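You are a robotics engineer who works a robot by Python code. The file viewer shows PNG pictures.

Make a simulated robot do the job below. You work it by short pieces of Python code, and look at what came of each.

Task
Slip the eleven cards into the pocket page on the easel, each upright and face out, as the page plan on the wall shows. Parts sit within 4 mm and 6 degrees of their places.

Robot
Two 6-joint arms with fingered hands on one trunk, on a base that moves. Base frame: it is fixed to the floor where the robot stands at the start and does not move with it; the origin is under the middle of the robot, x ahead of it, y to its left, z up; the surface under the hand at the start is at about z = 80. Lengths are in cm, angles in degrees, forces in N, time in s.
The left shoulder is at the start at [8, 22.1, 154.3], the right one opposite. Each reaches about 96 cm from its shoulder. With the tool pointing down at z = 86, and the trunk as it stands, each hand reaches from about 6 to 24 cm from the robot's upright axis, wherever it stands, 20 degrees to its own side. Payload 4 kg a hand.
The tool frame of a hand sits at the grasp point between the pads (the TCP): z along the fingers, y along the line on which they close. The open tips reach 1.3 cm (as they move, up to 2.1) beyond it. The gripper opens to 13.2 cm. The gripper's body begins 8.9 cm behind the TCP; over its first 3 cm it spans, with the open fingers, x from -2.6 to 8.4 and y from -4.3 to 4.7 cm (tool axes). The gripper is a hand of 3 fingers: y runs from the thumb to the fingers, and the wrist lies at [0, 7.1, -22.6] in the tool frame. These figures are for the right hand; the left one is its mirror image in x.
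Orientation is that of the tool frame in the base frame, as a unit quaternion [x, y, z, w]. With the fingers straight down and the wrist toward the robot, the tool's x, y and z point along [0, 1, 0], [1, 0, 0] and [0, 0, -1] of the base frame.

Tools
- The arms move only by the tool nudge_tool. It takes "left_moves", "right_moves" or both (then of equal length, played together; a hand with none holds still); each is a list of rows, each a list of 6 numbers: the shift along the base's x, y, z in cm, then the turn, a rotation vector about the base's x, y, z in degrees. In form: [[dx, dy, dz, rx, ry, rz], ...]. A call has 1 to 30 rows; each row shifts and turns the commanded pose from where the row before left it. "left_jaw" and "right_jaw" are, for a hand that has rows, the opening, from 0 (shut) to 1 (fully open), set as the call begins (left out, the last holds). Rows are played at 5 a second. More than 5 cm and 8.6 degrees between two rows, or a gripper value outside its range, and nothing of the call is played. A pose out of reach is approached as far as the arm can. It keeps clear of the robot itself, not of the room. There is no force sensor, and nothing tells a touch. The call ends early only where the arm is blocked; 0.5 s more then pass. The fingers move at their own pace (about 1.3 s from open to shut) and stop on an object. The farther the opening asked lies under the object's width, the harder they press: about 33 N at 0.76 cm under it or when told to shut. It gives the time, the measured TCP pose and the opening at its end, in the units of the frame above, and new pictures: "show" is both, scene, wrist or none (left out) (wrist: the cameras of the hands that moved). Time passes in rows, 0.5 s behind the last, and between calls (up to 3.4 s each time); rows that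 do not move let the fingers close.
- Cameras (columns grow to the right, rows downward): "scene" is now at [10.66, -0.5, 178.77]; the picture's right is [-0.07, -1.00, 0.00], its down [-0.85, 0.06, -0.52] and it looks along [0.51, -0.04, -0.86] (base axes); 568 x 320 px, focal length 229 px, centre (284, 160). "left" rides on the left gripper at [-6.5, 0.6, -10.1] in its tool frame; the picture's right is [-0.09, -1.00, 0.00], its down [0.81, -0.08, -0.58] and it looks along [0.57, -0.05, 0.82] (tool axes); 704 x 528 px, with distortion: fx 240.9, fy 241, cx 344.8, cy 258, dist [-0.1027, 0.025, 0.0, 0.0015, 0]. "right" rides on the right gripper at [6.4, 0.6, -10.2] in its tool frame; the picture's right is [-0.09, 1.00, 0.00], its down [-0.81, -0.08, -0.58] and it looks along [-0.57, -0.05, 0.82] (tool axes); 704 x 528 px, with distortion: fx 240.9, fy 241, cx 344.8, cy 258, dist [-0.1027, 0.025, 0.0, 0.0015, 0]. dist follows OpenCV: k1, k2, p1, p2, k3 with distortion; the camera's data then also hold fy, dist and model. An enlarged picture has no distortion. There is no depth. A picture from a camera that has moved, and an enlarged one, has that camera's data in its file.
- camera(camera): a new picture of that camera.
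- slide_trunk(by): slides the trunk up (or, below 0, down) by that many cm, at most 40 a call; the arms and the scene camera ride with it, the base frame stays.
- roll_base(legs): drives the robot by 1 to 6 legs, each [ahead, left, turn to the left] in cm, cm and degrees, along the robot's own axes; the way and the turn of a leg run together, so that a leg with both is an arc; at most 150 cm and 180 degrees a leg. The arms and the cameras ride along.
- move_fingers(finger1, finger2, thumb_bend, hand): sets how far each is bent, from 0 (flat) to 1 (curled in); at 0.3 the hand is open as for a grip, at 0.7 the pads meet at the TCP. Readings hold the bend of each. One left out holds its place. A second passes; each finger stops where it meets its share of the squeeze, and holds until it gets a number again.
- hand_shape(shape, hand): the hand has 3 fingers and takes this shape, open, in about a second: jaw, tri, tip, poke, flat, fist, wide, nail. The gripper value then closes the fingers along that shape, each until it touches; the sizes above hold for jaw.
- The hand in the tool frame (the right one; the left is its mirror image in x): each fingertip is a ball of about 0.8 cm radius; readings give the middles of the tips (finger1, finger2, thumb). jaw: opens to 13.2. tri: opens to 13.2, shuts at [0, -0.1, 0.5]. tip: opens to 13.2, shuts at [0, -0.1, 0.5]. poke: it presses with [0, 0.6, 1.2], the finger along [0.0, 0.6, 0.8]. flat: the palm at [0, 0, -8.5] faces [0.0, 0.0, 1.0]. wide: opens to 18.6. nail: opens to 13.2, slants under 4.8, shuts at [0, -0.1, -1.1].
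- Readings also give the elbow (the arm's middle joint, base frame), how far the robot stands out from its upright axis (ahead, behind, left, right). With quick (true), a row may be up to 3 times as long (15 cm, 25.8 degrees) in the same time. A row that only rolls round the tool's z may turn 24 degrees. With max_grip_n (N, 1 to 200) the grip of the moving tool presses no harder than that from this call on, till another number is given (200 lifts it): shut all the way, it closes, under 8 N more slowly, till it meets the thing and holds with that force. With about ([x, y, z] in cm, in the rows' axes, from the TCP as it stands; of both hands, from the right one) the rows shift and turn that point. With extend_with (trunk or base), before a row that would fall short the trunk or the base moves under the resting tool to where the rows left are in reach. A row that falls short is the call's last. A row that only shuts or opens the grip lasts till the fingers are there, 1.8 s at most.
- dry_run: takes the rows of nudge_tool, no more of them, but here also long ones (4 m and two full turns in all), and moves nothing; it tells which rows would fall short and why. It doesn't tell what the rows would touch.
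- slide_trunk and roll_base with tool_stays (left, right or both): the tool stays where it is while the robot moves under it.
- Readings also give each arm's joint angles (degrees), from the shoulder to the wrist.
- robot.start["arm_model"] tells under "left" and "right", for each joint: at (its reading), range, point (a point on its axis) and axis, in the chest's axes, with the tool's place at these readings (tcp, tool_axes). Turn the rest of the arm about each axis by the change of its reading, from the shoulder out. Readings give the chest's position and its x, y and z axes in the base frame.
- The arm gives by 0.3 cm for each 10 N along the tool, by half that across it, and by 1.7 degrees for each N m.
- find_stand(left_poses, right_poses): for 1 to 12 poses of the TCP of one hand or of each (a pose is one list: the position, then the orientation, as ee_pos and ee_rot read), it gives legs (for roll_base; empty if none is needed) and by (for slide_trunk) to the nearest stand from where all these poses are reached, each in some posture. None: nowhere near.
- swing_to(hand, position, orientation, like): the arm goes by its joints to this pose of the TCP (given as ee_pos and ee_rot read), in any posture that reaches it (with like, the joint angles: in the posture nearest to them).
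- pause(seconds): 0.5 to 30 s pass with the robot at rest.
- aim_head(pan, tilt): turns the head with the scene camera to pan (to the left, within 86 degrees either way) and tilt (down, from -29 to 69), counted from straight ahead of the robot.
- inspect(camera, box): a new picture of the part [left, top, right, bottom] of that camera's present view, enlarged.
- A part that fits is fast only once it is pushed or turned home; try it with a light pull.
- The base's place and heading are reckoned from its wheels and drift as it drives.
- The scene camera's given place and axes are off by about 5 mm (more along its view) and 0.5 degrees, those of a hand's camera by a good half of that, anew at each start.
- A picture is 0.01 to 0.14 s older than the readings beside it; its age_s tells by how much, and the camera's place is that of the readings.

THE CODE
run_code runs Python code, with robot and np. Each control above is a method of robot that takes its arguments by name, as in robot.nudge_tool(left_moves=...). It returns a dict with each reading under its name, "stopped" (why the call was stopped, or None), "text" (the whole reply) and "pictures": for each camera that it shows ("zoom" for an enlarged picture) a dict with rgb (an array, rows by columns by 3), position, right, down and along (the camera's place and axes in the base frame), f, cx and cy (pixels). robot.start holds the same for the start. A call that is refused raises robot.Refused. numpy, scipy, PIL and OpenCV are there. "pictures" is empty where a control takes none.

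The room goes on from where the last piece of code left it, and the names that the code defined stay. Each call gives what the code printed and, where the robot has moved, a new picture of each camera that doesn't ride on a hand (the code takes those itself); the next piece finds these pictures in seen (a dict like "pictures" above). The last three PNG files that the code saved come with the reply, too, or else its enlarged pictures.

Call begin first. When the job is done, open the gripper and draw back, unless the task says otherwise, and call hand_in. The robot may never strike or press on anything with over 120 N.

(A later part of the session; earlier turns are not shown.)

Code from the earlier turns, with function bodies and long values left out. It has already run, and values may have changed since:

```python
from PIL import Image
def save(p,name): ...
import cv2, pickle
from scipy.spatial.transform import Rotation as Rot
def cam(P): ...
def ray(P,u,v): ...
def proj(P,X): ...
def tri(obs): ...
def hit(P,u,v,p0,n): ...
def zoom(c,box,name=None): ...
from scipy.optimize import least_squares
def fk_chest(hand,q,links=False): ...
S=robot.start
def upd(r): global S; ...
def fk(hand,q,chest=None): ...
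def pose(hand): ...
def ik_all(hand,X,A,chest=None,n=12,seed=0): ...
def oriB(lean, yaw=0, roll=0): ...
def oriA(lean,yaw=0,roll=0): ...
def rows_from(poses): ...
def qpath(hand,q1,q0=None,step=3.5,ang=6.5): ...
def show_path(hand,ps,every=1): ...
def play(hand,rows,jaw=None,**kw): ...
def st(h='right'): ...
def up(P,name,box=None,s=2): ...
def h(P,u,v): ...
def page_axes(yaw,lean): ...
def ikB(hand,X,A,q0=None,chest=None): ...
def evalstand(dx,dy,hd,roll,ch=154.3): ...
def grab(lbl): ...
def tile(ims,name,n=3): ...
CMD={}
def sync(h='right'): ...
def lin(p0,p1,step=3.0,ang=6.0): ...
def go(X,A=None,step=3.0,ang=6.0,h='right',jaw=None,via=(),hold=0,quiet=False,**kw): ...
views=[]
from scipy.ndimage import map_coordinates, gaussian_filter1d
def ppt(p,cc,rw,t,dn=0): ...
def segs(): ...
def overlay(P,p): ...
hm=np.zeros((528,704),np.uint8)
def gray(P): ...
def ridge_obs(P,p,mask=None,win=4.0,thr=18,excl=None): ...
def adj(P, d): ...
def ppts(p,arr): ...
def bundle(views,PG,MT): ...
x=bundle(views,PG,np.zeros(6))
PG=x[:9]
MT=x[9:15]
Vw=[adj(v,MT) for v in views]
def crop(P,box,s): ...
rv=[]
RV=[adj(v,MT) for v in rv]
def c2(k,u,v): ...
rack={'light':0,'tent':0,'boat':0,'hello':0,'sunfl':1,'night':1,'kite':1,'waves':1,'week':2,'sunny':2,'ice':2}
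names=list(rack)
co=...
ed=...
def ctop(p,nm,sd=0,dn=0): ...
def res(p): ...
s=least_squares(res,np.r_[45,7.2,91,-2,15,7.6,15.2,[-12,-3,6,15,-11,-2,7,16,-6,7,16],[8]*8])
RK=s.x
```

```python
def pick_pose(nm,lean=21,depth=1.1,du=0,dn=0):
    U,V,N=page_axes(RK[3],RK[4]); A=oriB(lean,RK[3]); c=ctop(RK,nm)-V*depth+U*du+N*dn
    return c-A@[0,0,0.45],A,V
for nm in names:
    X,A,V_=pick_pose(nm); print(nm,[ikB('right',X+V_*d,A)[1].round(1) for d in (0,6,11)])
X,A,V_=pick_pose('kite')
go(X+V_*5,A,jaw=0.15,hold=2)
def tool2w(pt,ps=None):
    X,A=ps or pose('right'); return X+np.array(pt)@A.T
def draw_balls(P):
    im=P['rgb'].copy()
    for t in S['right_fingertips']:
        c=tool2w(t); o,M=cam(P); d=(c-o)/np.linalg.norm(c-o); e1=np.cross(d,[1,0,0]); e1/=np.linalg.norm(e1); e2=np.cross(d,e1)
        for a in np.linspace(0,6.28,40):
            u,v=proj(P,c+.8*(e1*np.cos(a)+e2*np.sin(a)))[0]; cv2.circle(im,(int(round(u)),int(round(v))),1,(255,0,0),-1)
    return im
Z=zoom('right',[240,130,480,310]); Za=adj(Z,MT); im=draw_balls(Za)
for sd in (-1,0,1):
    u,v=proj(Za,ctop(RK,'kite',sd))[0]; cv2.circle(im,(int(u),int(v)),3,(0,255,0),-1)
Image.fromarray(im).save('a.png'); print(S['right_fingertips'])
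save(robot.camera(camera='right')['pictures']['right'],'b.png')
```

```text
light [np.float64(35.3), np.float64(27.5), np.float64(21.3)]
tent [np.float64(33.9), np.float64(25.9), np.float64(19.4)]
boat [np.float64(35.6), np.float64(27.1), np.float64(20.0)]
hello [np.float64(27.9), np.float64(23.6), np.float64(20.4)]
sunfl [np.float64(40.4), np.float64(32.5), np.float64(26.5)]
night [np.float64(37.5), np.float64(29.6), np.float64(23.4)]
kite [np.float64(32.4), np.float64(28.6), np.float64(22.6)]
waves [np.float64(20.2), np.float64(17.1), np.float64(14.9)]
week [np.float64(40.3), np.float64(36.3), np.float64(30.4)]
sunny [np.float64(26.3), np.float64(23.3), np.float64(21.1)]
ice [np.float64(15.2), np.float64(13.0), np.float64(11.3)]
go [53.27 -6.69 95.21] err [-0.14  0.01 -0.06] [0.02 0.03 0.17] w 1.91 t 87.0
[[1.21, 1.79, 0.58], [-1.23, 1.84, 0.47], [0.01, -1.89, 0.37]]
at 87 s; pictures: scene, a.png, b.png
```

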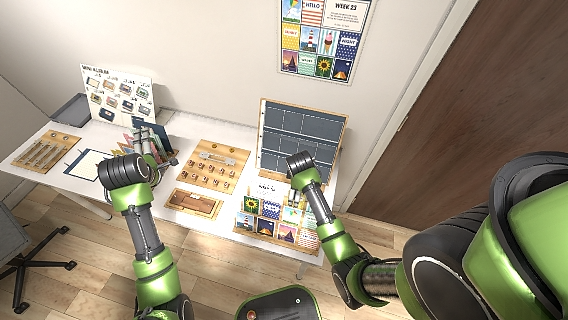

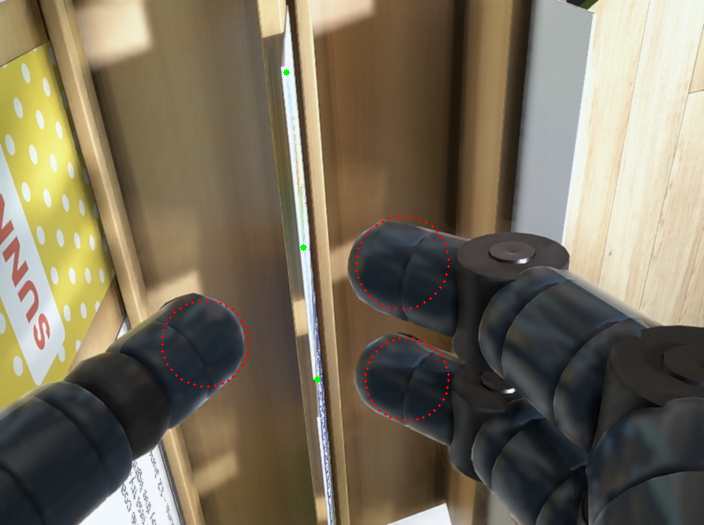

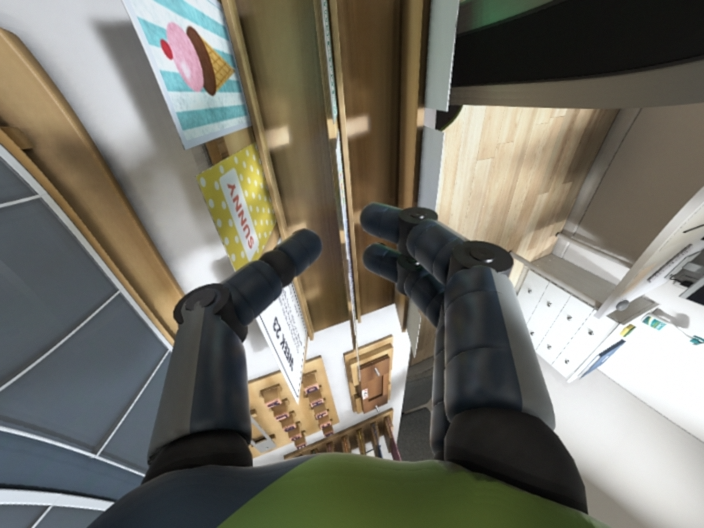

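```python
MT[0]+=0.1; PG[0]-=0.1; RK[0]-=0.1
X,A,V_=pick_pose('kite')
go(X,A,step=1.5,hold=1)
Z0=zoom('right',[240,80,480,310])
r=upd(robot.nudge_tool(right_moves=[[0]*6],right_jaw=0.0,max_grip_n=8)); st(); print(S['right_fingertips'],S['right_bend'])
r=upd(robot.pause(seconds=0.6)); st(); print(S['right_fingertips'],S['right_bend'])
Z1_=zoom('right',[240,80,480,310])
tile([Z0['rgb'],Z1_['rgb']],'a.png',2)
```

```text
go [51.44 -6.8  90.52] err [-0.04 -0.16 -0.09] [-0.04 -0.06  0.26] w 1.91 t 88.2
right t 89.6 pos [51.43 -6.79 90.53] z [-0.357  0.012 -0.934] y [-0.934  0.027  0.358] w 0.0 q [-8.9, -1.1, 0.0, 93.4, -12.1, -77.4, -139.8]
[[1.11, 0.61, 0.48], [-1.25, 0.6, 0.53], [0.06, -0.78, 0.27]] [0.71, 0.71, 0.72]
right t 90.2 pos [51.43 -6.8  90.53] z [-0.357  0.012 -0.934] y [-0.934  0.027  0.358] w 0.0 q [-8.9, -1.1, 0.0, 93.4, -12.1, -77.4, -139.8]
[[1.11, 0.61, 0.48], [-1.25, 0.6, 0.53], [0.06, -0.78, 0.27]] [0.71, 0.71, 0.72]
at 90 s; pictures: scene, a.png
```

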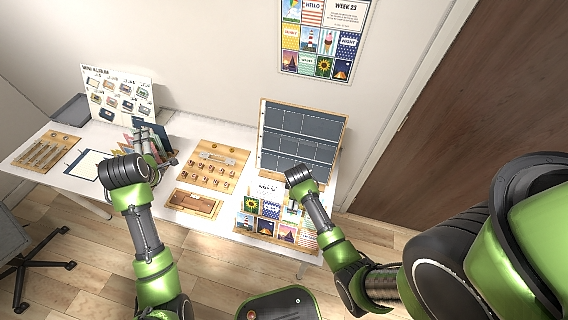

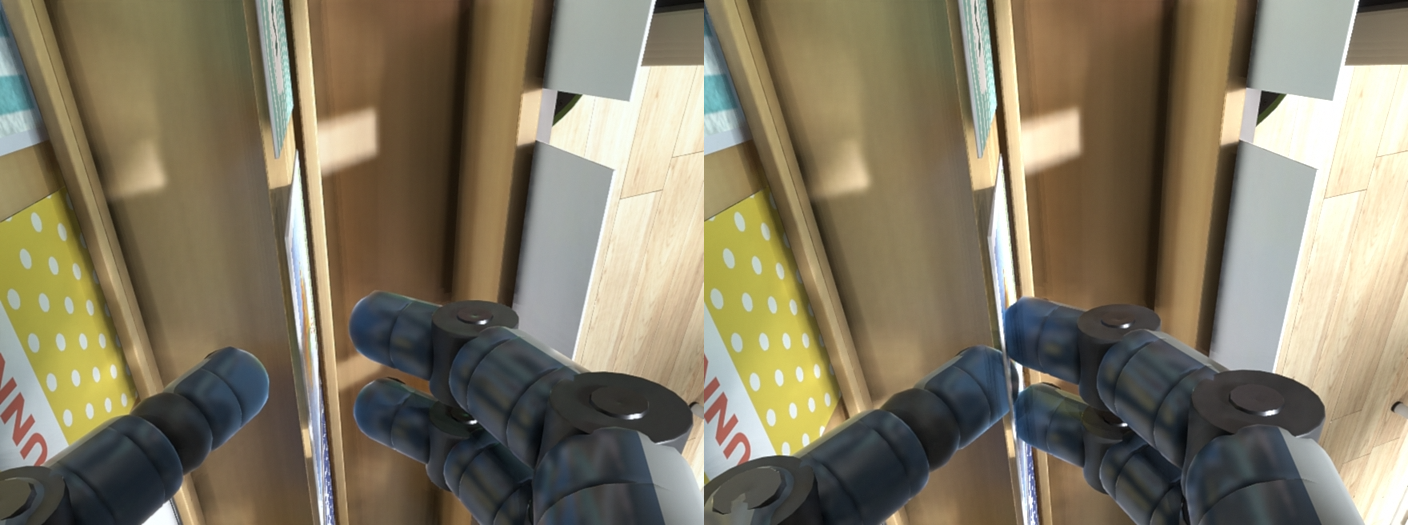

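```python
go(X+V_*2.5,A,step=0.8,hold=1)
Z0=zoom('right',[240,80,480,310])
go(X+V_*12,A,step=2,hold=2); print(S['right_fingertips'])
Z1_=zoom('right',[240,80,480,310])
tile([Z0['rgb'],Z1_['rgb']],'a.png',2)
Zs=zoom('scene',[250,140,345,230]); up(Zs,'b.png')
```

```text
go [52.4  -6.88 92.92] err [ 0.01 -0.21 -0.02] [ 0.1  -0.05  0.15] w 0.0 t 91.3
go [ 55.86  -6.97 102.01] err [-0.01 -0.19  0.23] [ 0.1  -0.05  0.15] w 0.0 t 92.8
[[1.11, 0.61, 0.48], [-1.25, 0.6, 0.53], [0.06, -0.78, 0.27]]
at 93 s; pictures: scene, a.png, b.png
```

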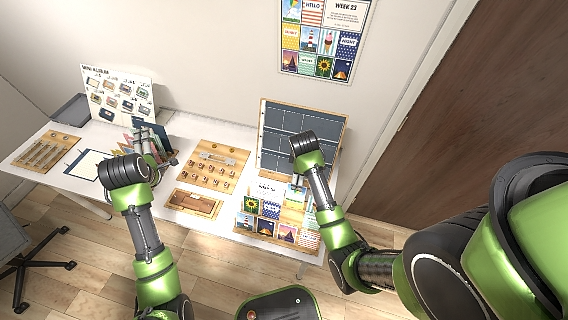

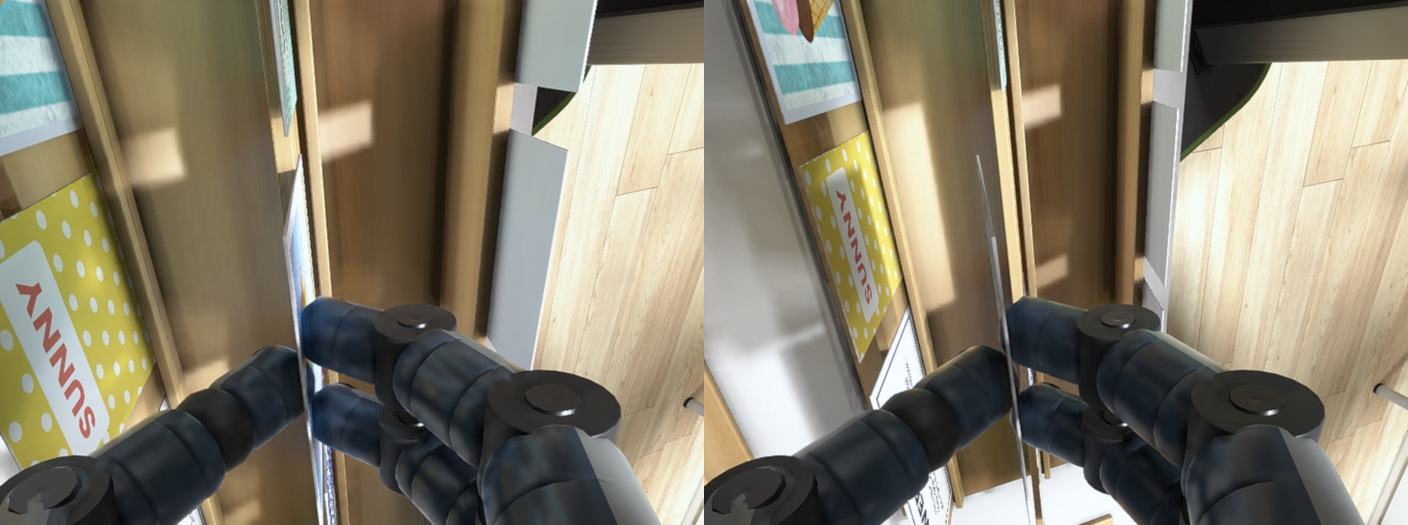

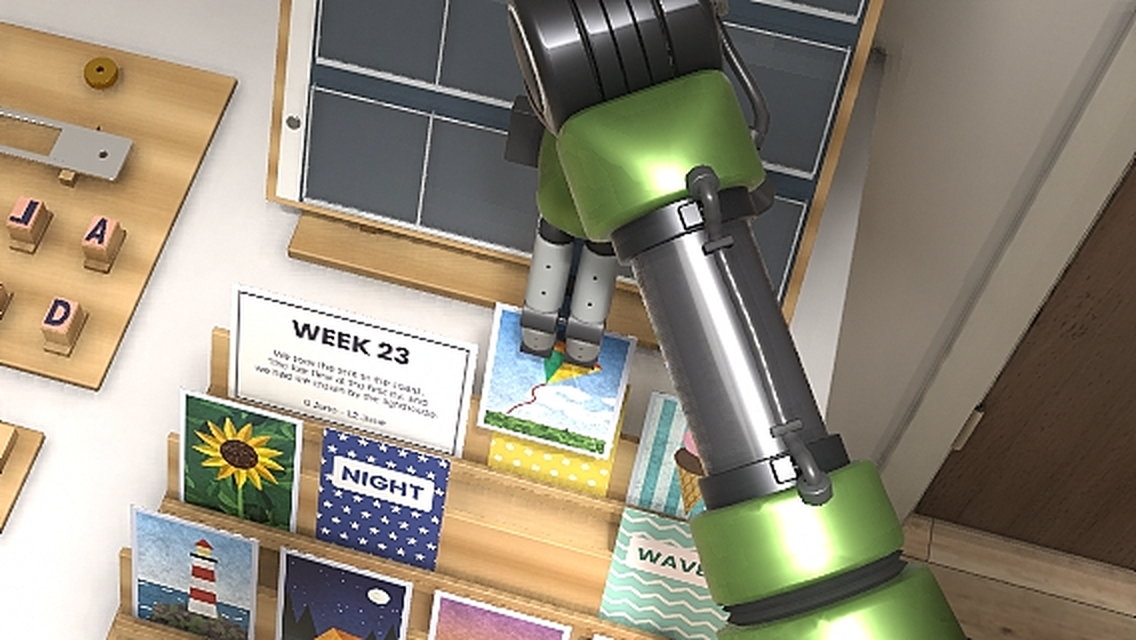

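```python
def register(P,d0,sig,mask=None,win=(4,3,2.5),excl=None,sc=0.3):
    d=np.array(d0,float)
    for w in win:
        ob=ridge_obs(adj(P,d),PG,mask,win=w,excl=excl)
        if len(ob)<8: print('few',len(ob)); return d
        a,u,n=[np.array([o[i] for o in ob]) for i in range(3)]; Xs=ppts(PG,a)
        def res(d):
            e=((proj(adj(P,d),Xs)-u)*n).sum(1)/sc
            return np.r_[np.sign(e)*np.sqrt(np.log1p(e*e))*.7,(d-d0)/sig]
        s=least_squares(res,d); d=s.x
    e=((proj(adj(P,d),Xs)-u)*n).sum(1); register.info=(len(ob),np.median(np.abs(e)).round(2),(np.abs(e)<1).mean().round(2))
    return d
Zq=zoom('scene',[250,95,360,185]); 
Image.fromarray(cv2.resize(overlay(Zq,PG),None,fx=2,fy=2)).save('a.png')
dS=register(Zq,np.zeros(6),np.array([.6,.6,1,.6,.6,.6]),win=(12,8,4,3),sc=1); print(dS,register.info)
Image.fromarray(cv2.resize(overlay(adj(Zq,dS),PG),None,fx=2,fy=2)).save('b.png')
```

```text
[-0.32   0.619  0.434 -0.491  0.596 -0.585] (181, np.float64(0.08), np.float64(0.98))
at 93 s; pictures: a.png, b.png
```

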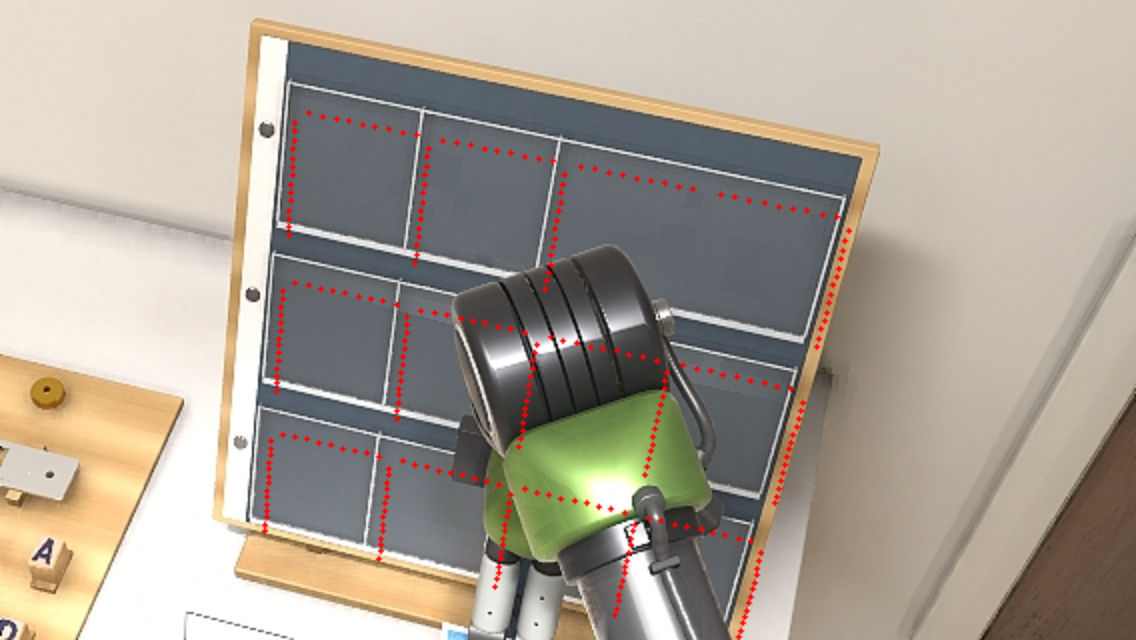

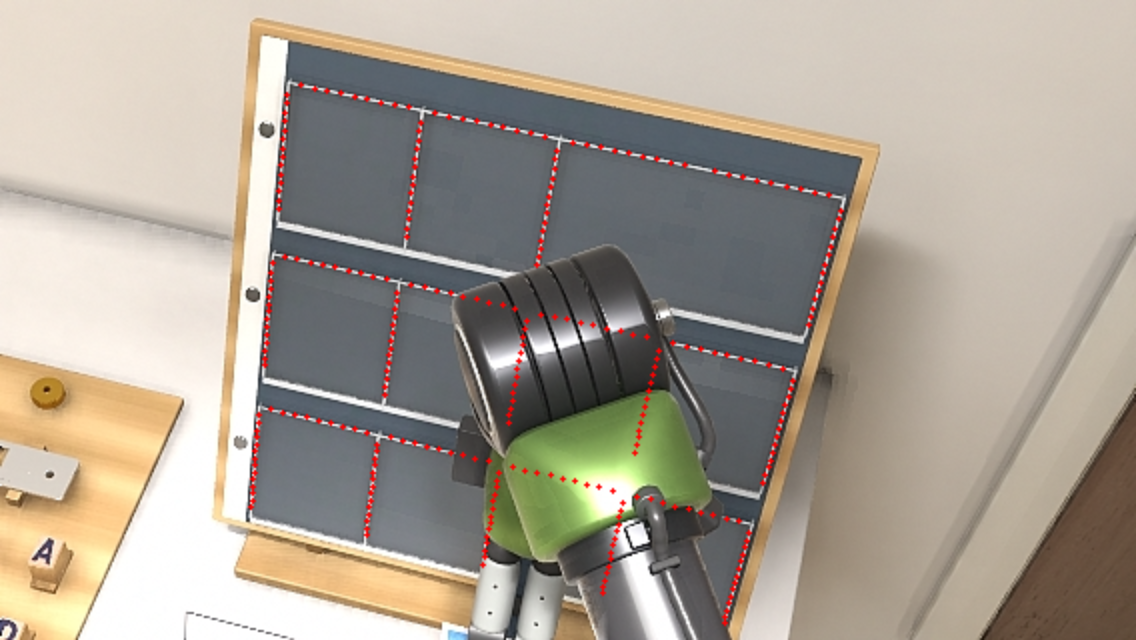

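```python
# card pose in tool frame: c=[x,y,z of the bottom-edge middle, rx,ry,rz]; card axes = tool axes turned; +x = right of the card as seen from the robot
def cpts(c,W,H,ab):
    R=Rot.from_rotvec(np.radians(c[3:6])).as_matrix(); ab=np.atleast_2d(np.array(ab,float))
    return c[:3]+np.outer(ab[:,0]*W/2,R[:,0])-np.outer(ab[:,1]*H,R[:,2])
Zs_=adj(Zs,dS); Zh=adj(Z1_,MT); ps=pose('right')
co_=[((-1,1),h(Zs_,496,302)),((1,1),h(Zs_,636,338)),((1,0),h(Zs_,613,463)),((-1,0),h(Zs_,477,425)),((1,0),(Zh,274,156)),((1,1),(Zh,289,238))]
def res(x):
    out=[proj(P,tool2w(cpts(x[:6],x[6],x[7],ab),ps))[0]-[u,v] for ab,(P,u,v) in co_]
    # top edge passes here in the hand picture
    out.append(proj(Zh,tool2w(cpts(x[:6],x[6],x[7],(x[8],1)),ps))[0]-[322,520])
    return np.concatenate(out)
s=least_squares(res,[0,-.8,9.5,4,0,0,7.6,10.2,-.9]); print(s.x,s.fun.round(1)); C=s.x[:6]
print(cpts(s.x[:6],s.x[6],s.x[7],[(1,1),(-1,1),(1,0),(-1,0)]))
# thumb outline in the tool frame
Pt=robot.camera(camera='right')['pictures']['right']; Pa=adj(Pt,MT); save(Pt,'a.png')
Zt=zoom('right',[130,220,370,460],'b.png')
```

```text
[-0.344 -1.021  9.269  5.671 -0.71   0.482  7.569 10.175 -0.896] [ 0.1 -0.2 -0.   0.3 -3.3 -1.4  0.  -0.2  0.1 -1.1 -0.1  0.1  0.1 -0. ]
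[[ 3.562  0.014 -0.807]
 [-4.007 -0.044 -0.904]
 [ 3.44  -0.991  9.318]
 [-4.128 -1.05   9.221]]
at 93 s; pictures: a.png, b.png
```

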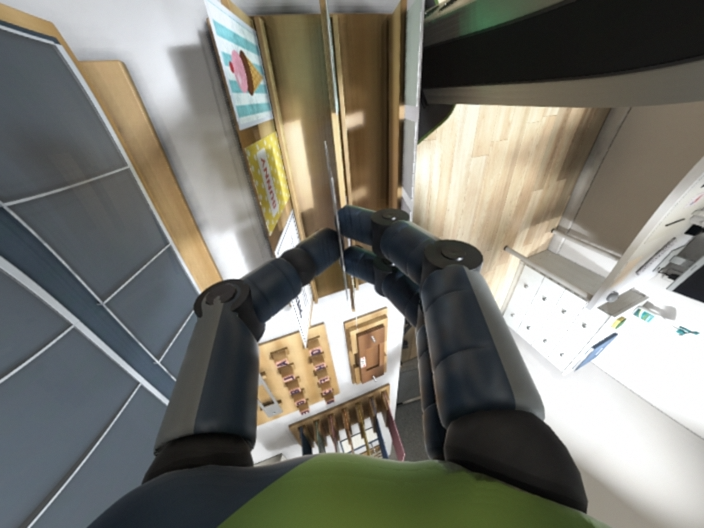

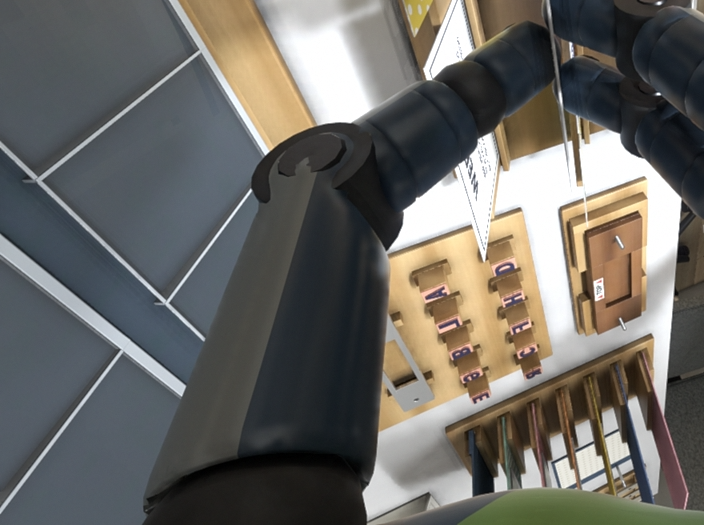

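```python
Za=adj(Zt,MT); Xp,Ap=ps
for xt in (0.7,1.0):
    print(xt,[((hit(Za,u,v,tool2w([xt,0,0],ps),Ap[:,0])-Xp)@Ap).round(2) for u,v in [(313,160),(251,182),(372,150),(262,205),(205,345),(146,505)]])
```

```text
0.7 [array([ 0.7 , -4.23, -3.98]), array([ 0.7 , -5.13, -4.42]), array([ 0.7 , -3.2 , -3.82]), array([ 0.7 , -4.64, -4.96]), array([ 0.7 , -4.17, -7.18]), array([ 0.7 , -3.78, -8.69])]
1.0 [array([ 1.  , -3.96, -4.3 ]), array([ 1.  , -4.81, -4.72]), array([ 1.  , -2.98, -4.16]), array([ 1.  , -4.35, -5.23]), array([ 1.  , -3.9 , -7.33]), array([ 1.  , -3.54, -8.76])]
at 93 s; pictures: none, as the robot has not moved
```

```python
CW,CH=7.58,10.18
def PF():
    U,V,N=page_axes(PG[3],PG[4]); return PG[:3],np.c_[U,V,N]
def w2p(X): o,M=PF(); return (np.array(X)-o)@M
def p2w(p): o,M=PF(); return o+np.array(p)@M.T
def mouth(rw): return rw*PG[6]+PG[7]
def tool_for(c,uvn,lean_tool,roll=0):
    # card's bottom edge parallel to the page rows, its middle at uvn
    R=Rot.from_rotvec(np.radians(c[3:6])).as_matrix(); tilt=c[3]
    Ac=oriB(lean_tool+tilt,PG[3],roll); A=Ac@R.T
    return p2w(uvn)-A@c[:3],A
slots={'kite':(2,.5),'hello':(2,1.5),'week':(2,3),'sunny':(1,.5),'light':(1,1.5),'ice':(1,2.5),'night':(1,3.5),'boat':(0,.5),'waves':(0,1.5),'sunfl':(0,2.5),'tent':(0,3.5)}
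rw,cc=slots['kite']; u0=cc*PG[5]
Xa,Aa=tool_for(C,[u0,mouth(rw)+1.5,5],3); Xb,Ab=tool_for(C,[u0,mouth(rw)+1.2,0.7],3)
print(Xa,Xb,ikB('right',Xb,Ab), w2p(Xb+Ab@[0,-4,-4.2]))
go(Xa,Aa); go(Xb,Ab,step=1.2,hold=2)
Pw=robot.camera(camera='right')['pictures']['right']; save(Pw,'a.png')
Zh0=zoom('right',[270,90,390,180],'b.png')
uv=proj(adj(seen['scene'],dS),p2w([u0,mouth(rw)+2,0]))[0]; print(uv)
Zs=zoom('scene',[uv[0]-40,uv[1]-30,uv[0]+55,uv[1]+24]); up(Zs,'c.png')
```

```text
[ 80.363   8.553 125.929] [ 84.137   8.42  123.851] (array([  -4.178,   73.688,    0.   ,   22.414,  -14.98 ,  -75.274, -144.957]), np.float64(20.414061504893386), np.float64(2.703880541600123e-28)) [ 4.157 45.249  0.223]
go [ 80.54   8.36 126.11] err [ 0.18 -0.19  0.18] [ 0.01  0.19 -0.07] w 0.0 t 96.0
go [ 84.06   8.37 123.94] err [-0.08 -0.05  0.09] [ 0.01  0.19 -0.07] w 0.0 t 98.0
[275.608 103.428]
at 98 s; pictures: scene, a.png, b.png, c.png
```

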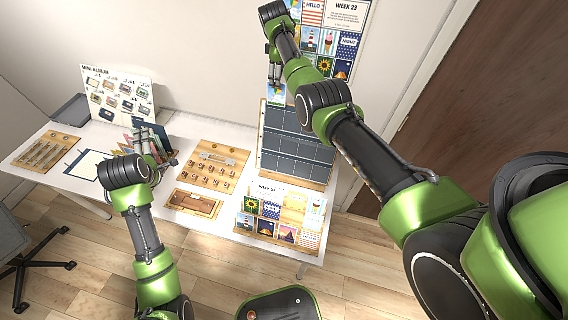

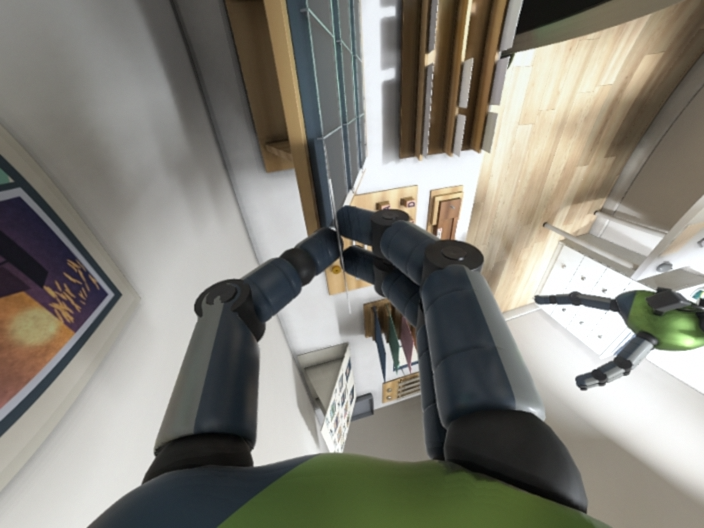

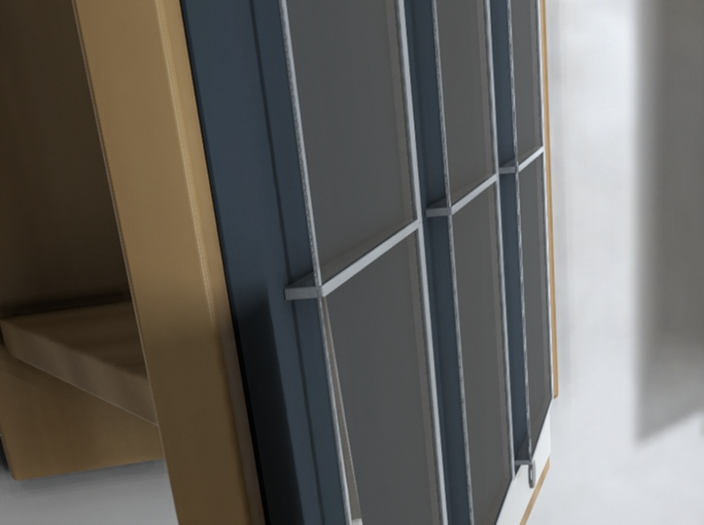

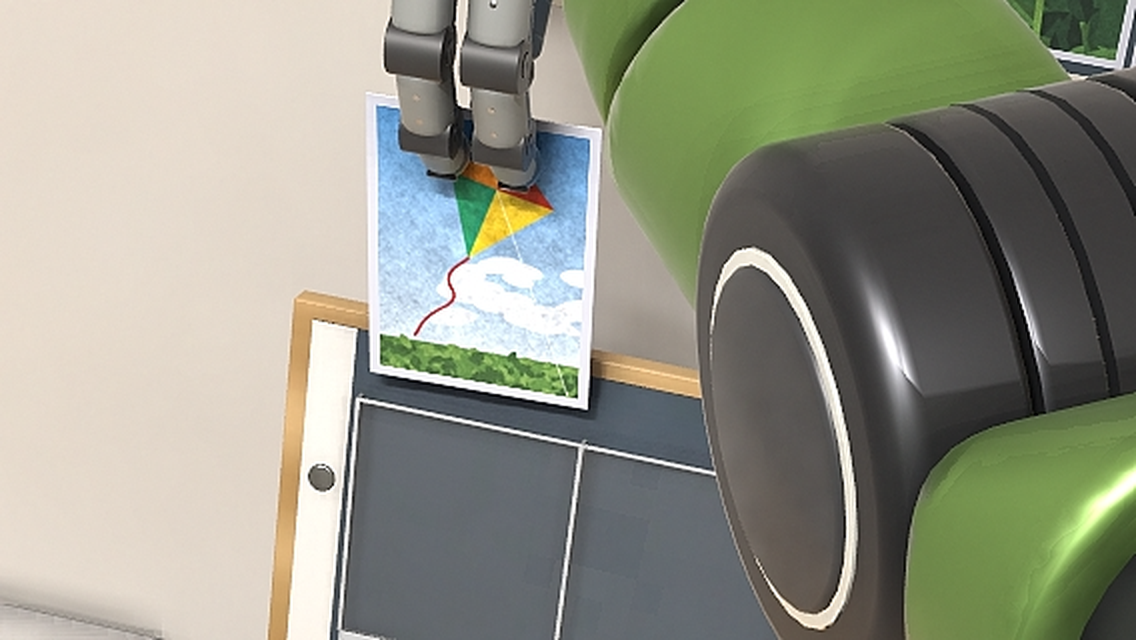

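```python
d=register(Zs,dS,np.array([.15,.15,.3,.2,.2,.2]),win=(6,4,3),sc=1); print(d,register.info); Zs_=adj(Zs,d)
Zh=adj(Zh0,MT); ps=pose('right'); o_,M_=PF()
for nm,(u,v) in dict(back2=(286,294),front2=(324,290),lipin=(314,250),lipout=(319,250),wall_a=(300,288),wall_b=(300,299)).items():
    print(nm,w2p(hit(Zh,u,v,p2w([0,mouth(2),0]),M_[:,1])))
for nm,(u,v) in dict(back1=(427,213),front1=(451,210)).items(): print(nm,w2p(hit(Zh,u,v,p2w([0,mouth(1),0]),M_[:,1])))
for nm,(u,v) in dict(back0=(499,171),front0=(518,168)).items(): print(nm,w2p(hit(Zh,u,v,p2w([0,mouth(0),0]),M_[:,1])))
co_=[((-1,1),h(Zs_,366,93)),((1,1),h(Zs_,602,128)),((1,0),h(Zs_,588,410)),((-1,0),h(Zs_,370,372)),((1,0),(Zh,325,297)),((1,1),(Zh,357,520))]
def res(x): return np.concatenate([proj(P,tool2w(cpts(x[:6],CW,CH,ab),ps))[0]-[u,v] for ab,(P,u,v) in co_])
s=least_squares(res,C); print(s.x,s.fun.round(1)); print(w2p(tool2w(cpts(s.x,CW,CH,[(-1,0),(1,0),(1,1)]),ps)))
print(w2p(tool2w(cpts(C,CW,CH,[(-1,0),(1,0),(1,1)]),ps)), proj(Zh,tool2w(cpts(C,CW,CH,[(1,0),(1,1)]),ps)))
up(Zh0,'a.png',(200,200,480,525),3)
```

```text
[-0.328  0.617  0.433 -0.485  0.578 -0.593] (29, np.float64(0.02), np.float64(1.0))
back2 [ 7.878 30.259 -0.255]
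front2 [ 7.894 30.259  0.332]
lipin [ 8.42  30.259  0.258]
lipout [ 8.415 30.259  0.332]
wall_a [ 7.943 30.259 -0.029]
wall_b [ 7.798 30.259 -0.051]
back1 [ 7.865 19.455 -0.206]
front1 [ 7.882 19.455  0.323]
back0 [ 7.85   8.65  -0.199]
front0 [7.881 8.65  0.347]
[-0.193 -1.075  9.205  5.579  0.364 -0.87 ] [-1.9 -1.2 -2.6  0.4 -2.6 -0.6 -1.4 -0.8 -0.2 -1.  -0.1 -0.3]
[[ 0.42  31.488  0.859]
 [ 7.997 31.662  0.726]
 [ 7.82  41.452  3.513]]
[[ 0.269 31.502  0.831]
 [ 7.849 31.498  0.84 ]
 [ 7.851 41.285  3.642]] [[337.189 305.318]
 [378.832 507.72 ]]
at 98 s; pictures: a.png
```

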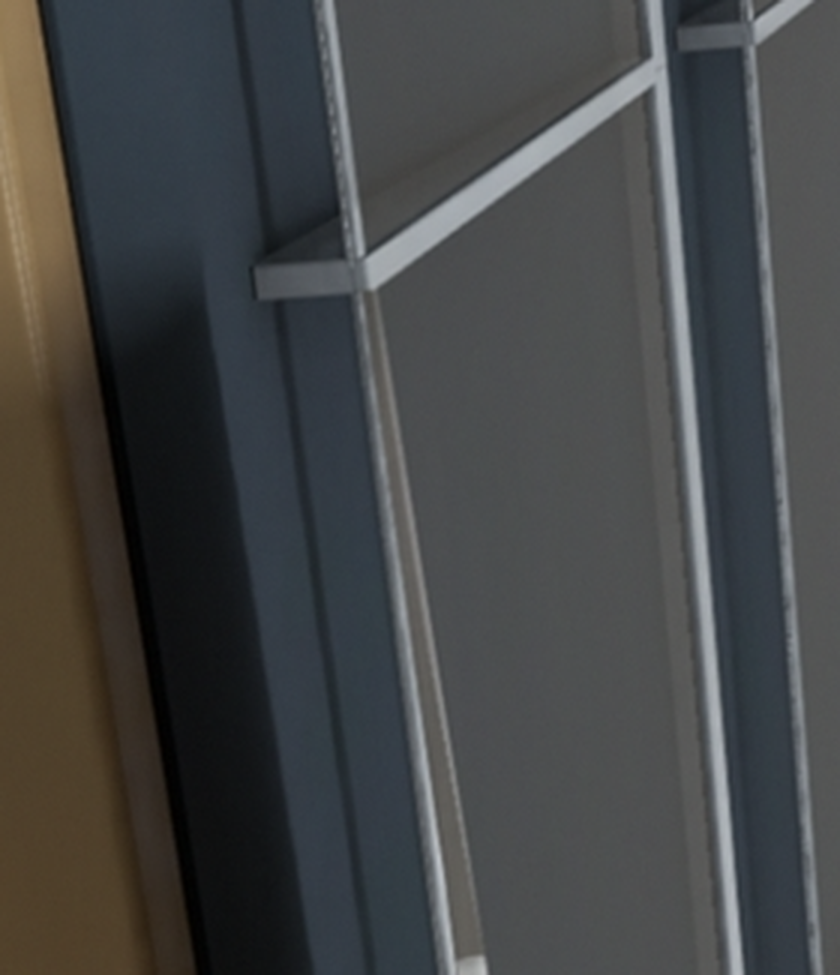

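```python
# nominal mount from the readings
mp=np.mean([(np.array(v['position'])-v['pose'][0])@v['pose'][1] for v in views+rv],0)
mR=Rot.from_matrix([v['pose'][1].T@cam(v)[1].T for v in views+rv]).mean().as_matrix(); print(mp,mR.T, np.std([(np.array(v['position'])-v['pose'][0])@v['pose'][1] for v in views+rv],0))
def intool(P):
    Q=dict(P); Q['position']=mp; Q['right'],Q['down'],Q['along']=mR.T; return adj(Q,MT)
def toolpose(P):
    # tool pose that goes with an (adjusted, registered) picture
    o,M=cam(P); ot,Mt=cam(intool(P)); A=M.T@Mt; A=Rot.from_matrix(A).as_matrix(); return o-A@ot,A
def reg_hand(Praw,Z=None):
    Pa=adj(Praw,MT); d=register(Pa,np.zeros(6),np.array([.15,.15,.15,.15,.15,.15]),hm,win=(3,2.5)); i1=register.info
    if Z is not None:
        d=register(adj(Z,MT),d,np.array([.08,.08,.06,.1,.1,.1]),win=(9,7),sc=1.0)
    print('reg',d,i1,register.info); return d
d=reg_hand(Pw,Zh0); Zh=adj(adj(Zh0,MT),d); ps=toolpose(Zh); print(ps[0]-pose('right')[0], ps[0]-CMD['right'][0])
co_=[((-1,1),h(Zs_,366,93)),((1,1),h(Zs_,602,128)),((1,0),h(Zs_,588,410)),((-1,0),h(Zs_,370,372)),((1,0),(Zh,325,297)),((1,1),(Zh,357,520))]
def res(x): return np.concatenate([proj(P,tool2w(cpts(x[:6],CW,CH,ab),ps))[0]-[u,v] for ab,(P,u,v) in co_]+[[(cpts(x[:6],CW,CH,(0,.88))[0,1]+.09)*30]])
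s=least_squares(res,C); print(s.x,s.fun.round(1)); print(w2p(tool2w(cpts(s.x,CW,CH,[(-1,0),(1,0),(1,1)]),ps)))
Image.fromarray(overlay(Zh,PG)).save('a.png')
```

```text
[  6.442   0.672 -10.106] [[-0.093  0.996 -0.   ]
 [-0.814 -0.076 -0.576]
 [-0.573 -0.053  0.818]] [0.031 0.097 0.082]
reg [ 0.06  -0.181  0.054  0.072 -0.026 -0.048] (91, np.float64(0.08), np.float64(0.99)) (72, np.float64(0.11), np.float64(1.0))
[ 0.026 -0.108 -0.057] [-0.051 -0.158  0.033]
[-0.163 -0.927  9.128  5.493  0.177 -1.09 ] [ 0.2 -0.7 -0.2  1.  -0.7 -0.   0.3 -0.2 -0.  -0.2 -0.1  0.1  0.6]
[[ 0.57  31.509  0.96 ]
 [ 8.146 31.674  0.804]
 [ 7.991 41.462  3.597]]
at 98 s; pictures: a.png
```

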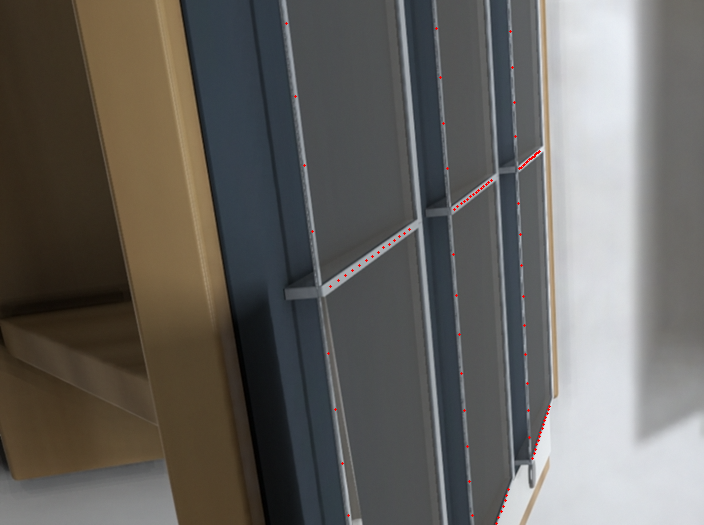

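```python
C=s.x.copy()
def tool_for(c,uvn,alpha,roll=0):
    R=Rot.from_rotvec(np.radians(c[3:6])).as_matrix(); A=oriB(PG[4]-alpha,PG[3],roll)@R.T
    return p2w(uvn)-A@c[:3],A
OFF=[np.zeros(3),np.eye(3)]
def set_off(ps): OFF[0]=CMD['right'][0]-ps[0]; OFF[1]=CMD['right'][1]@ps[1].T
def goc(uvn,alpha,roll=0,**kw):
    X,A=tool_for(C,uvn,alpha,roll); return go(X+OFF[0],OFF[1]@A,**kw)
set_off(ps)
goc([u0,mouth(rw)+0.8,0.3],14,step=.5); goc([u0,mouth(rw)+0.25,0.08],14,step=.4,hold=2)
def look(name='a.png',box=(270,90,390,180),W=None):
    global Zh,ps
    Pw=robot.camera(camera='right')['pictures']['right']; Z=zoom('right',list(box))
    d=reg_hand(Pw,Z); Zh=adj(adj(Z,MT),d); ps=toolpose(Zh); W=W or CW
    print('card L,R',w2p(tool2w(cpts(C,W,CH,[(-1,0),(1,0)]),ps))-[u0,mouth(rw),0])
    u,v=proj(Zh,tool2w(cpts(C,W,CH,[(1,0)]),ps))[0]; x0,y0=int(u)-120,int(v)-110
    im=crop(Z,(x0,y0,x0+240,y0+260),3); cv2.circle(im,(int((u-x0+.5)*3),int((v-y0+.5)*3)),12,(255,0,0),1)
    if name: Image.fromarray(im).save(name)
    return im
look()
def slook(name='b.png',dv=2):
    uv=proj(adj(seen['scene'],dS),p2w([u0,mouth(rw)+dv,0]))[0]; Z=zoom('scene',[uv[0]-47,uv[1]-27,uv[0]+48,uv[1]+27])
    if name: up(Z,name)
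    return Z
Zs=slook()
```

```text
Traceback (most recent call last):
  File "code34", line 11, in <module>
    goc([u0,mouth(rw)+0.8,0.3],14,step=.5); goc([u0,mouth(rw)+0.25,0.08],14,step=.4,hold=2)
    ~~~^^^^^^^^^^^^^^^^^^^^^^^^^^^^^^^^^^^
  File "code34", line 9, in goc
    X,A=tool_for(C,uvn,alpha,roll); return go(X+OFF[0],OFF[1]@A,**kw)
                                           ~~^^^^^^^^^^^^^^^^^^^^^^^^
  File "code20", line 14, in go
    assert cst<1e-3 and mg>1.5,('unreachable',Xp,q,mg,cst)
           ^^^^^^^^^^^^^^^^^^^
AssertionError: ('unreachable', array([ 84.545,   8.546, 123.331]), array([  -3.78 ,   78.346,    0.   ,   12.124,  -14.588,  -70.454, -142.839]), np.float64(10.124373848711416), np.float64(0.010004472260083953))
at 98 s; pictures: none, as the robot has not moved
```

```python
AL=18
goc([u0,mouth(rw)+0.8,0.3],AL,step=.5); goc([u0,mouth(rw)+0.25,0.08],AL,step=.4,hold=2)
def look(name='a.png',box=(270,90,390,180),W=None):
    global Zh,ps
    Pw=robot.camera(camera='right')['pictures']['right']; Z=zoom('right',list(box))
    d=reg_hand(Pw,Z); Zh=adj(adj(Z,MT),d); ps=toolpose(Zh); W=W or CW
    print('card L,R',(w2p(tool2w(cpts(C,W,CH,[(-1,0),(1,0)]),ps))-[u0,mouth(rw),0]).ravel())
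    u,v=proj(Zh,tool2w(cpts(C,W,CH,[(1,0)]),ps))[0]; x0,y0=int(u)-120,int(v)-110
    im=crop(Z,(x0,y0,x0+240,y0+260),3); cv2.circle(im,(int((u-x0+.5)*3),int((v-y0+.5)*3)),12,(255,0,0),1)
    if name: Image.fromarray(im).save(name)
    return im
look()
def slook(name='b.png',dv=2):
    uv=proj(adj(seen['scene'],dS),p2w([u0,mouth(rw)+dv,0]))[0]; Z=zoom('scene',[uv[0]-47,uv[1]-27,uv[0]+48,uv[1]+27])
    if name: up(Z,name)
    return Z
Zs=slook()
```

```text
go [ 84.08   8.57 123.25] err [-0.04 -0.06  0.08] [ 0.01  0.16 -0.02] w 0.0 t 99.3
go [ 84.01   8.48 122.61] err [-0.07 -0.15  0.04] [ 0.01  0.16 -0.02] w 0.0 t 100.1
reg [-0.037 -0.069  0.047  0.039  0.037 -0.064] (85, np.float64(0.06), np.float64(1.0)) (70, np.float64(0.12), np.float64(1.0))
card L,R [-3.814  0.142  0.085  3.766  0.166  0.076]
at 100 s; pictures: scene, a.png, b.png
```

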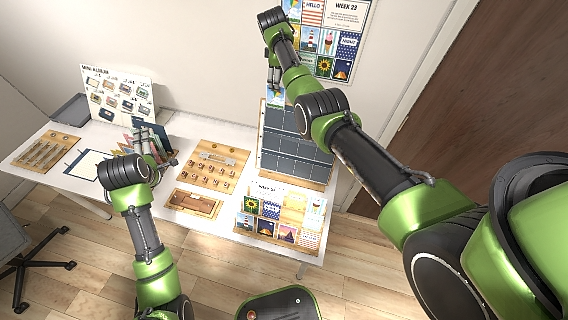

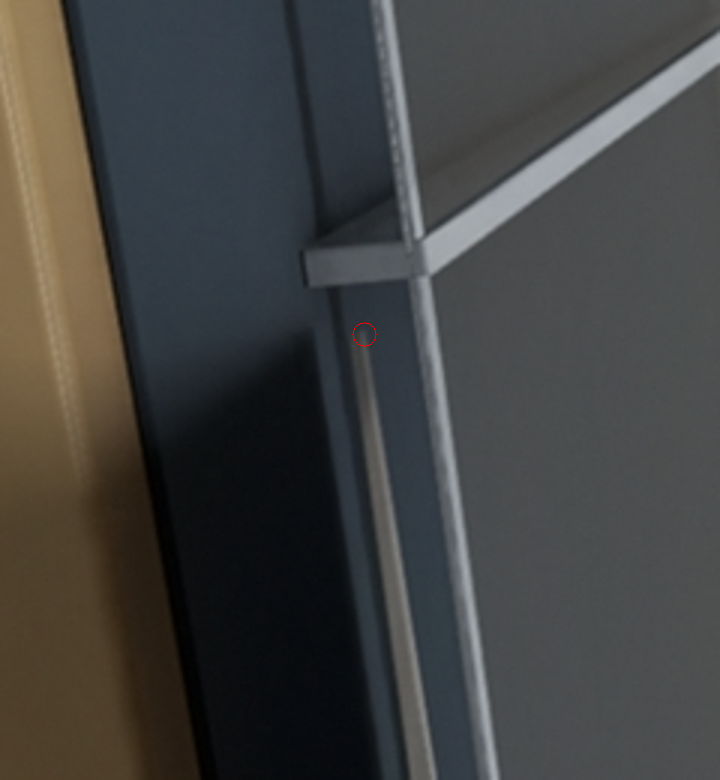

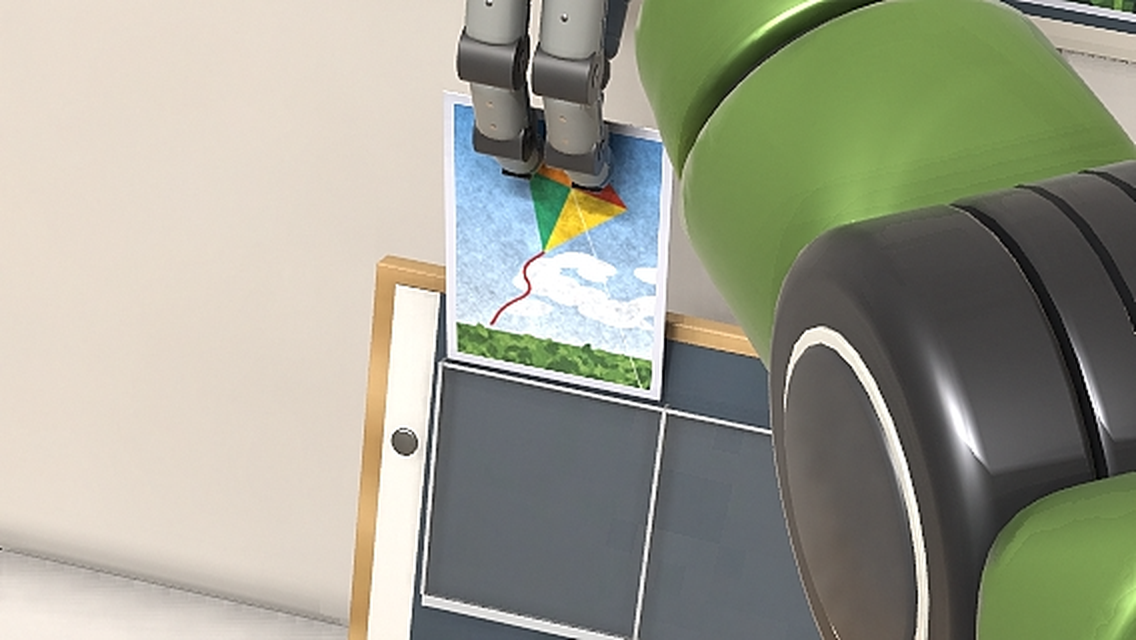

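```python
set_off(ps)
goc([u0,mouth(rw)-0.3,-0.03],AL,step=.25); goc([u0,mouth(rw)-1.1,-0.15],AL,step=.25,hold=2)
look(); Zs=slook(); print(S['right_fingertips'])
```

```text
go [ 83.88   8.56 122.19] err [-0.09 -0.03  0.07] [-0.13 -0.16  0.19] w 0.0 t 101.1
go [ 83.77   8.57 121.4 ] err [ 0.03 -0.03  0.06] [-0.29  0.01  0.21] w 0.0 t 102.4
reg [ 0.04  -0.106 -0.049  0.108  0.075  0.101] (93, np.float64(0.06), np.float64(0.98)) (69, np.float64(0.09), np.float64(1.0))
card L,R [-3.77  -1.068 -0.202  3.81  -1.05  -0.221]
[[1.2, 0.51, 0.47], [-1.25, 0.6, 0.53], [0.06, -0.78, 0.27]]
at 102 s; pictures: scene, a.png, b.png
```

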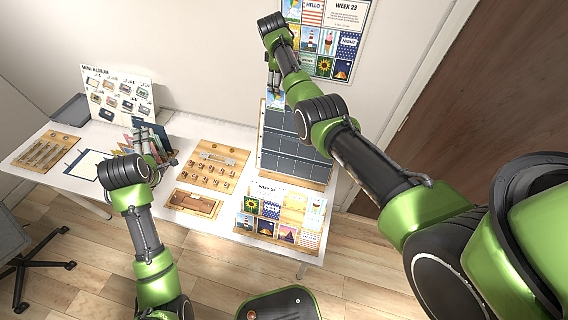

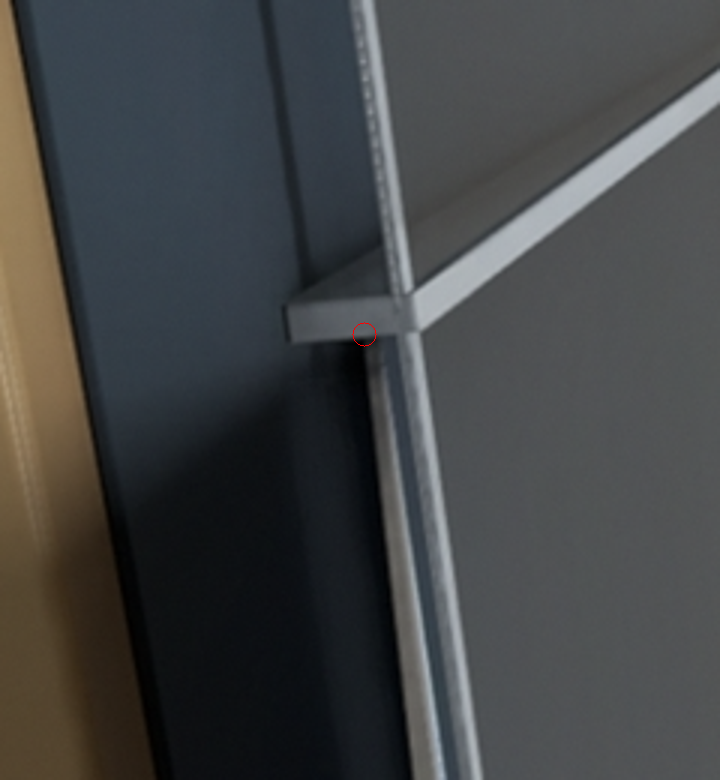

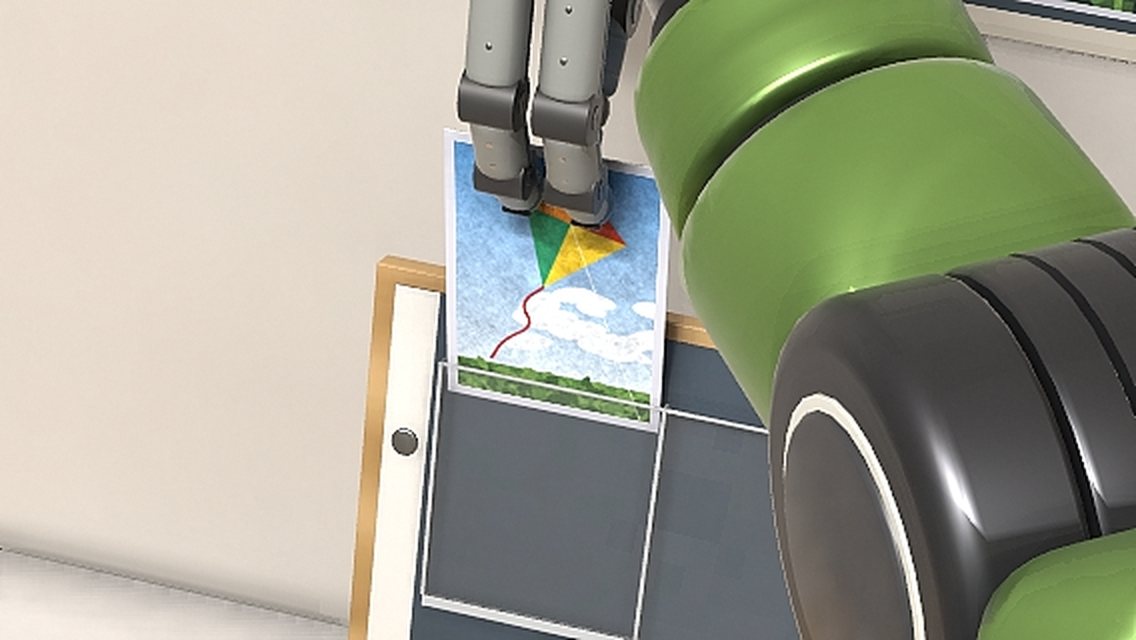

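```python
r=upd(robot.nudge_tool(right_moves=[[0]*6]*3,right_jaw=0.07)); print(S['right_gripper_width'],S['right_fingertips'])
i1=slook(None)['rgb']
X,A=CMD['right']; Rc=A@Rot.from_rotvec(np.radians(C[3:6])).as_matrix()
go(X-Rc[:,2]*2.5+np.array([-.5,0,0]),A,step=.6,hold=3); print(S['right_gripper_width'],S['right_fingertips'])
i2=slook(None,dv=-2)['rgb']
tile([i1,i2],'a.png',2)
```

```text
0.99 [[1.17, 1.22, 0.58], [-1.09, 1.18, 0.54], [0.02, -1.26, 0.32]]
go [ 83.39   8.57 123.97] err [-0.14 -0.01  0.14] [-0.13 -0.16  0.19] w 1.06 t 105.7
1.06 [[1.17, 1.22, 0.58], [-1.09, 1.18, 0.54], [0.05, -1.33, 0.44]]
at 106 s; pictures: scene, a.png
```

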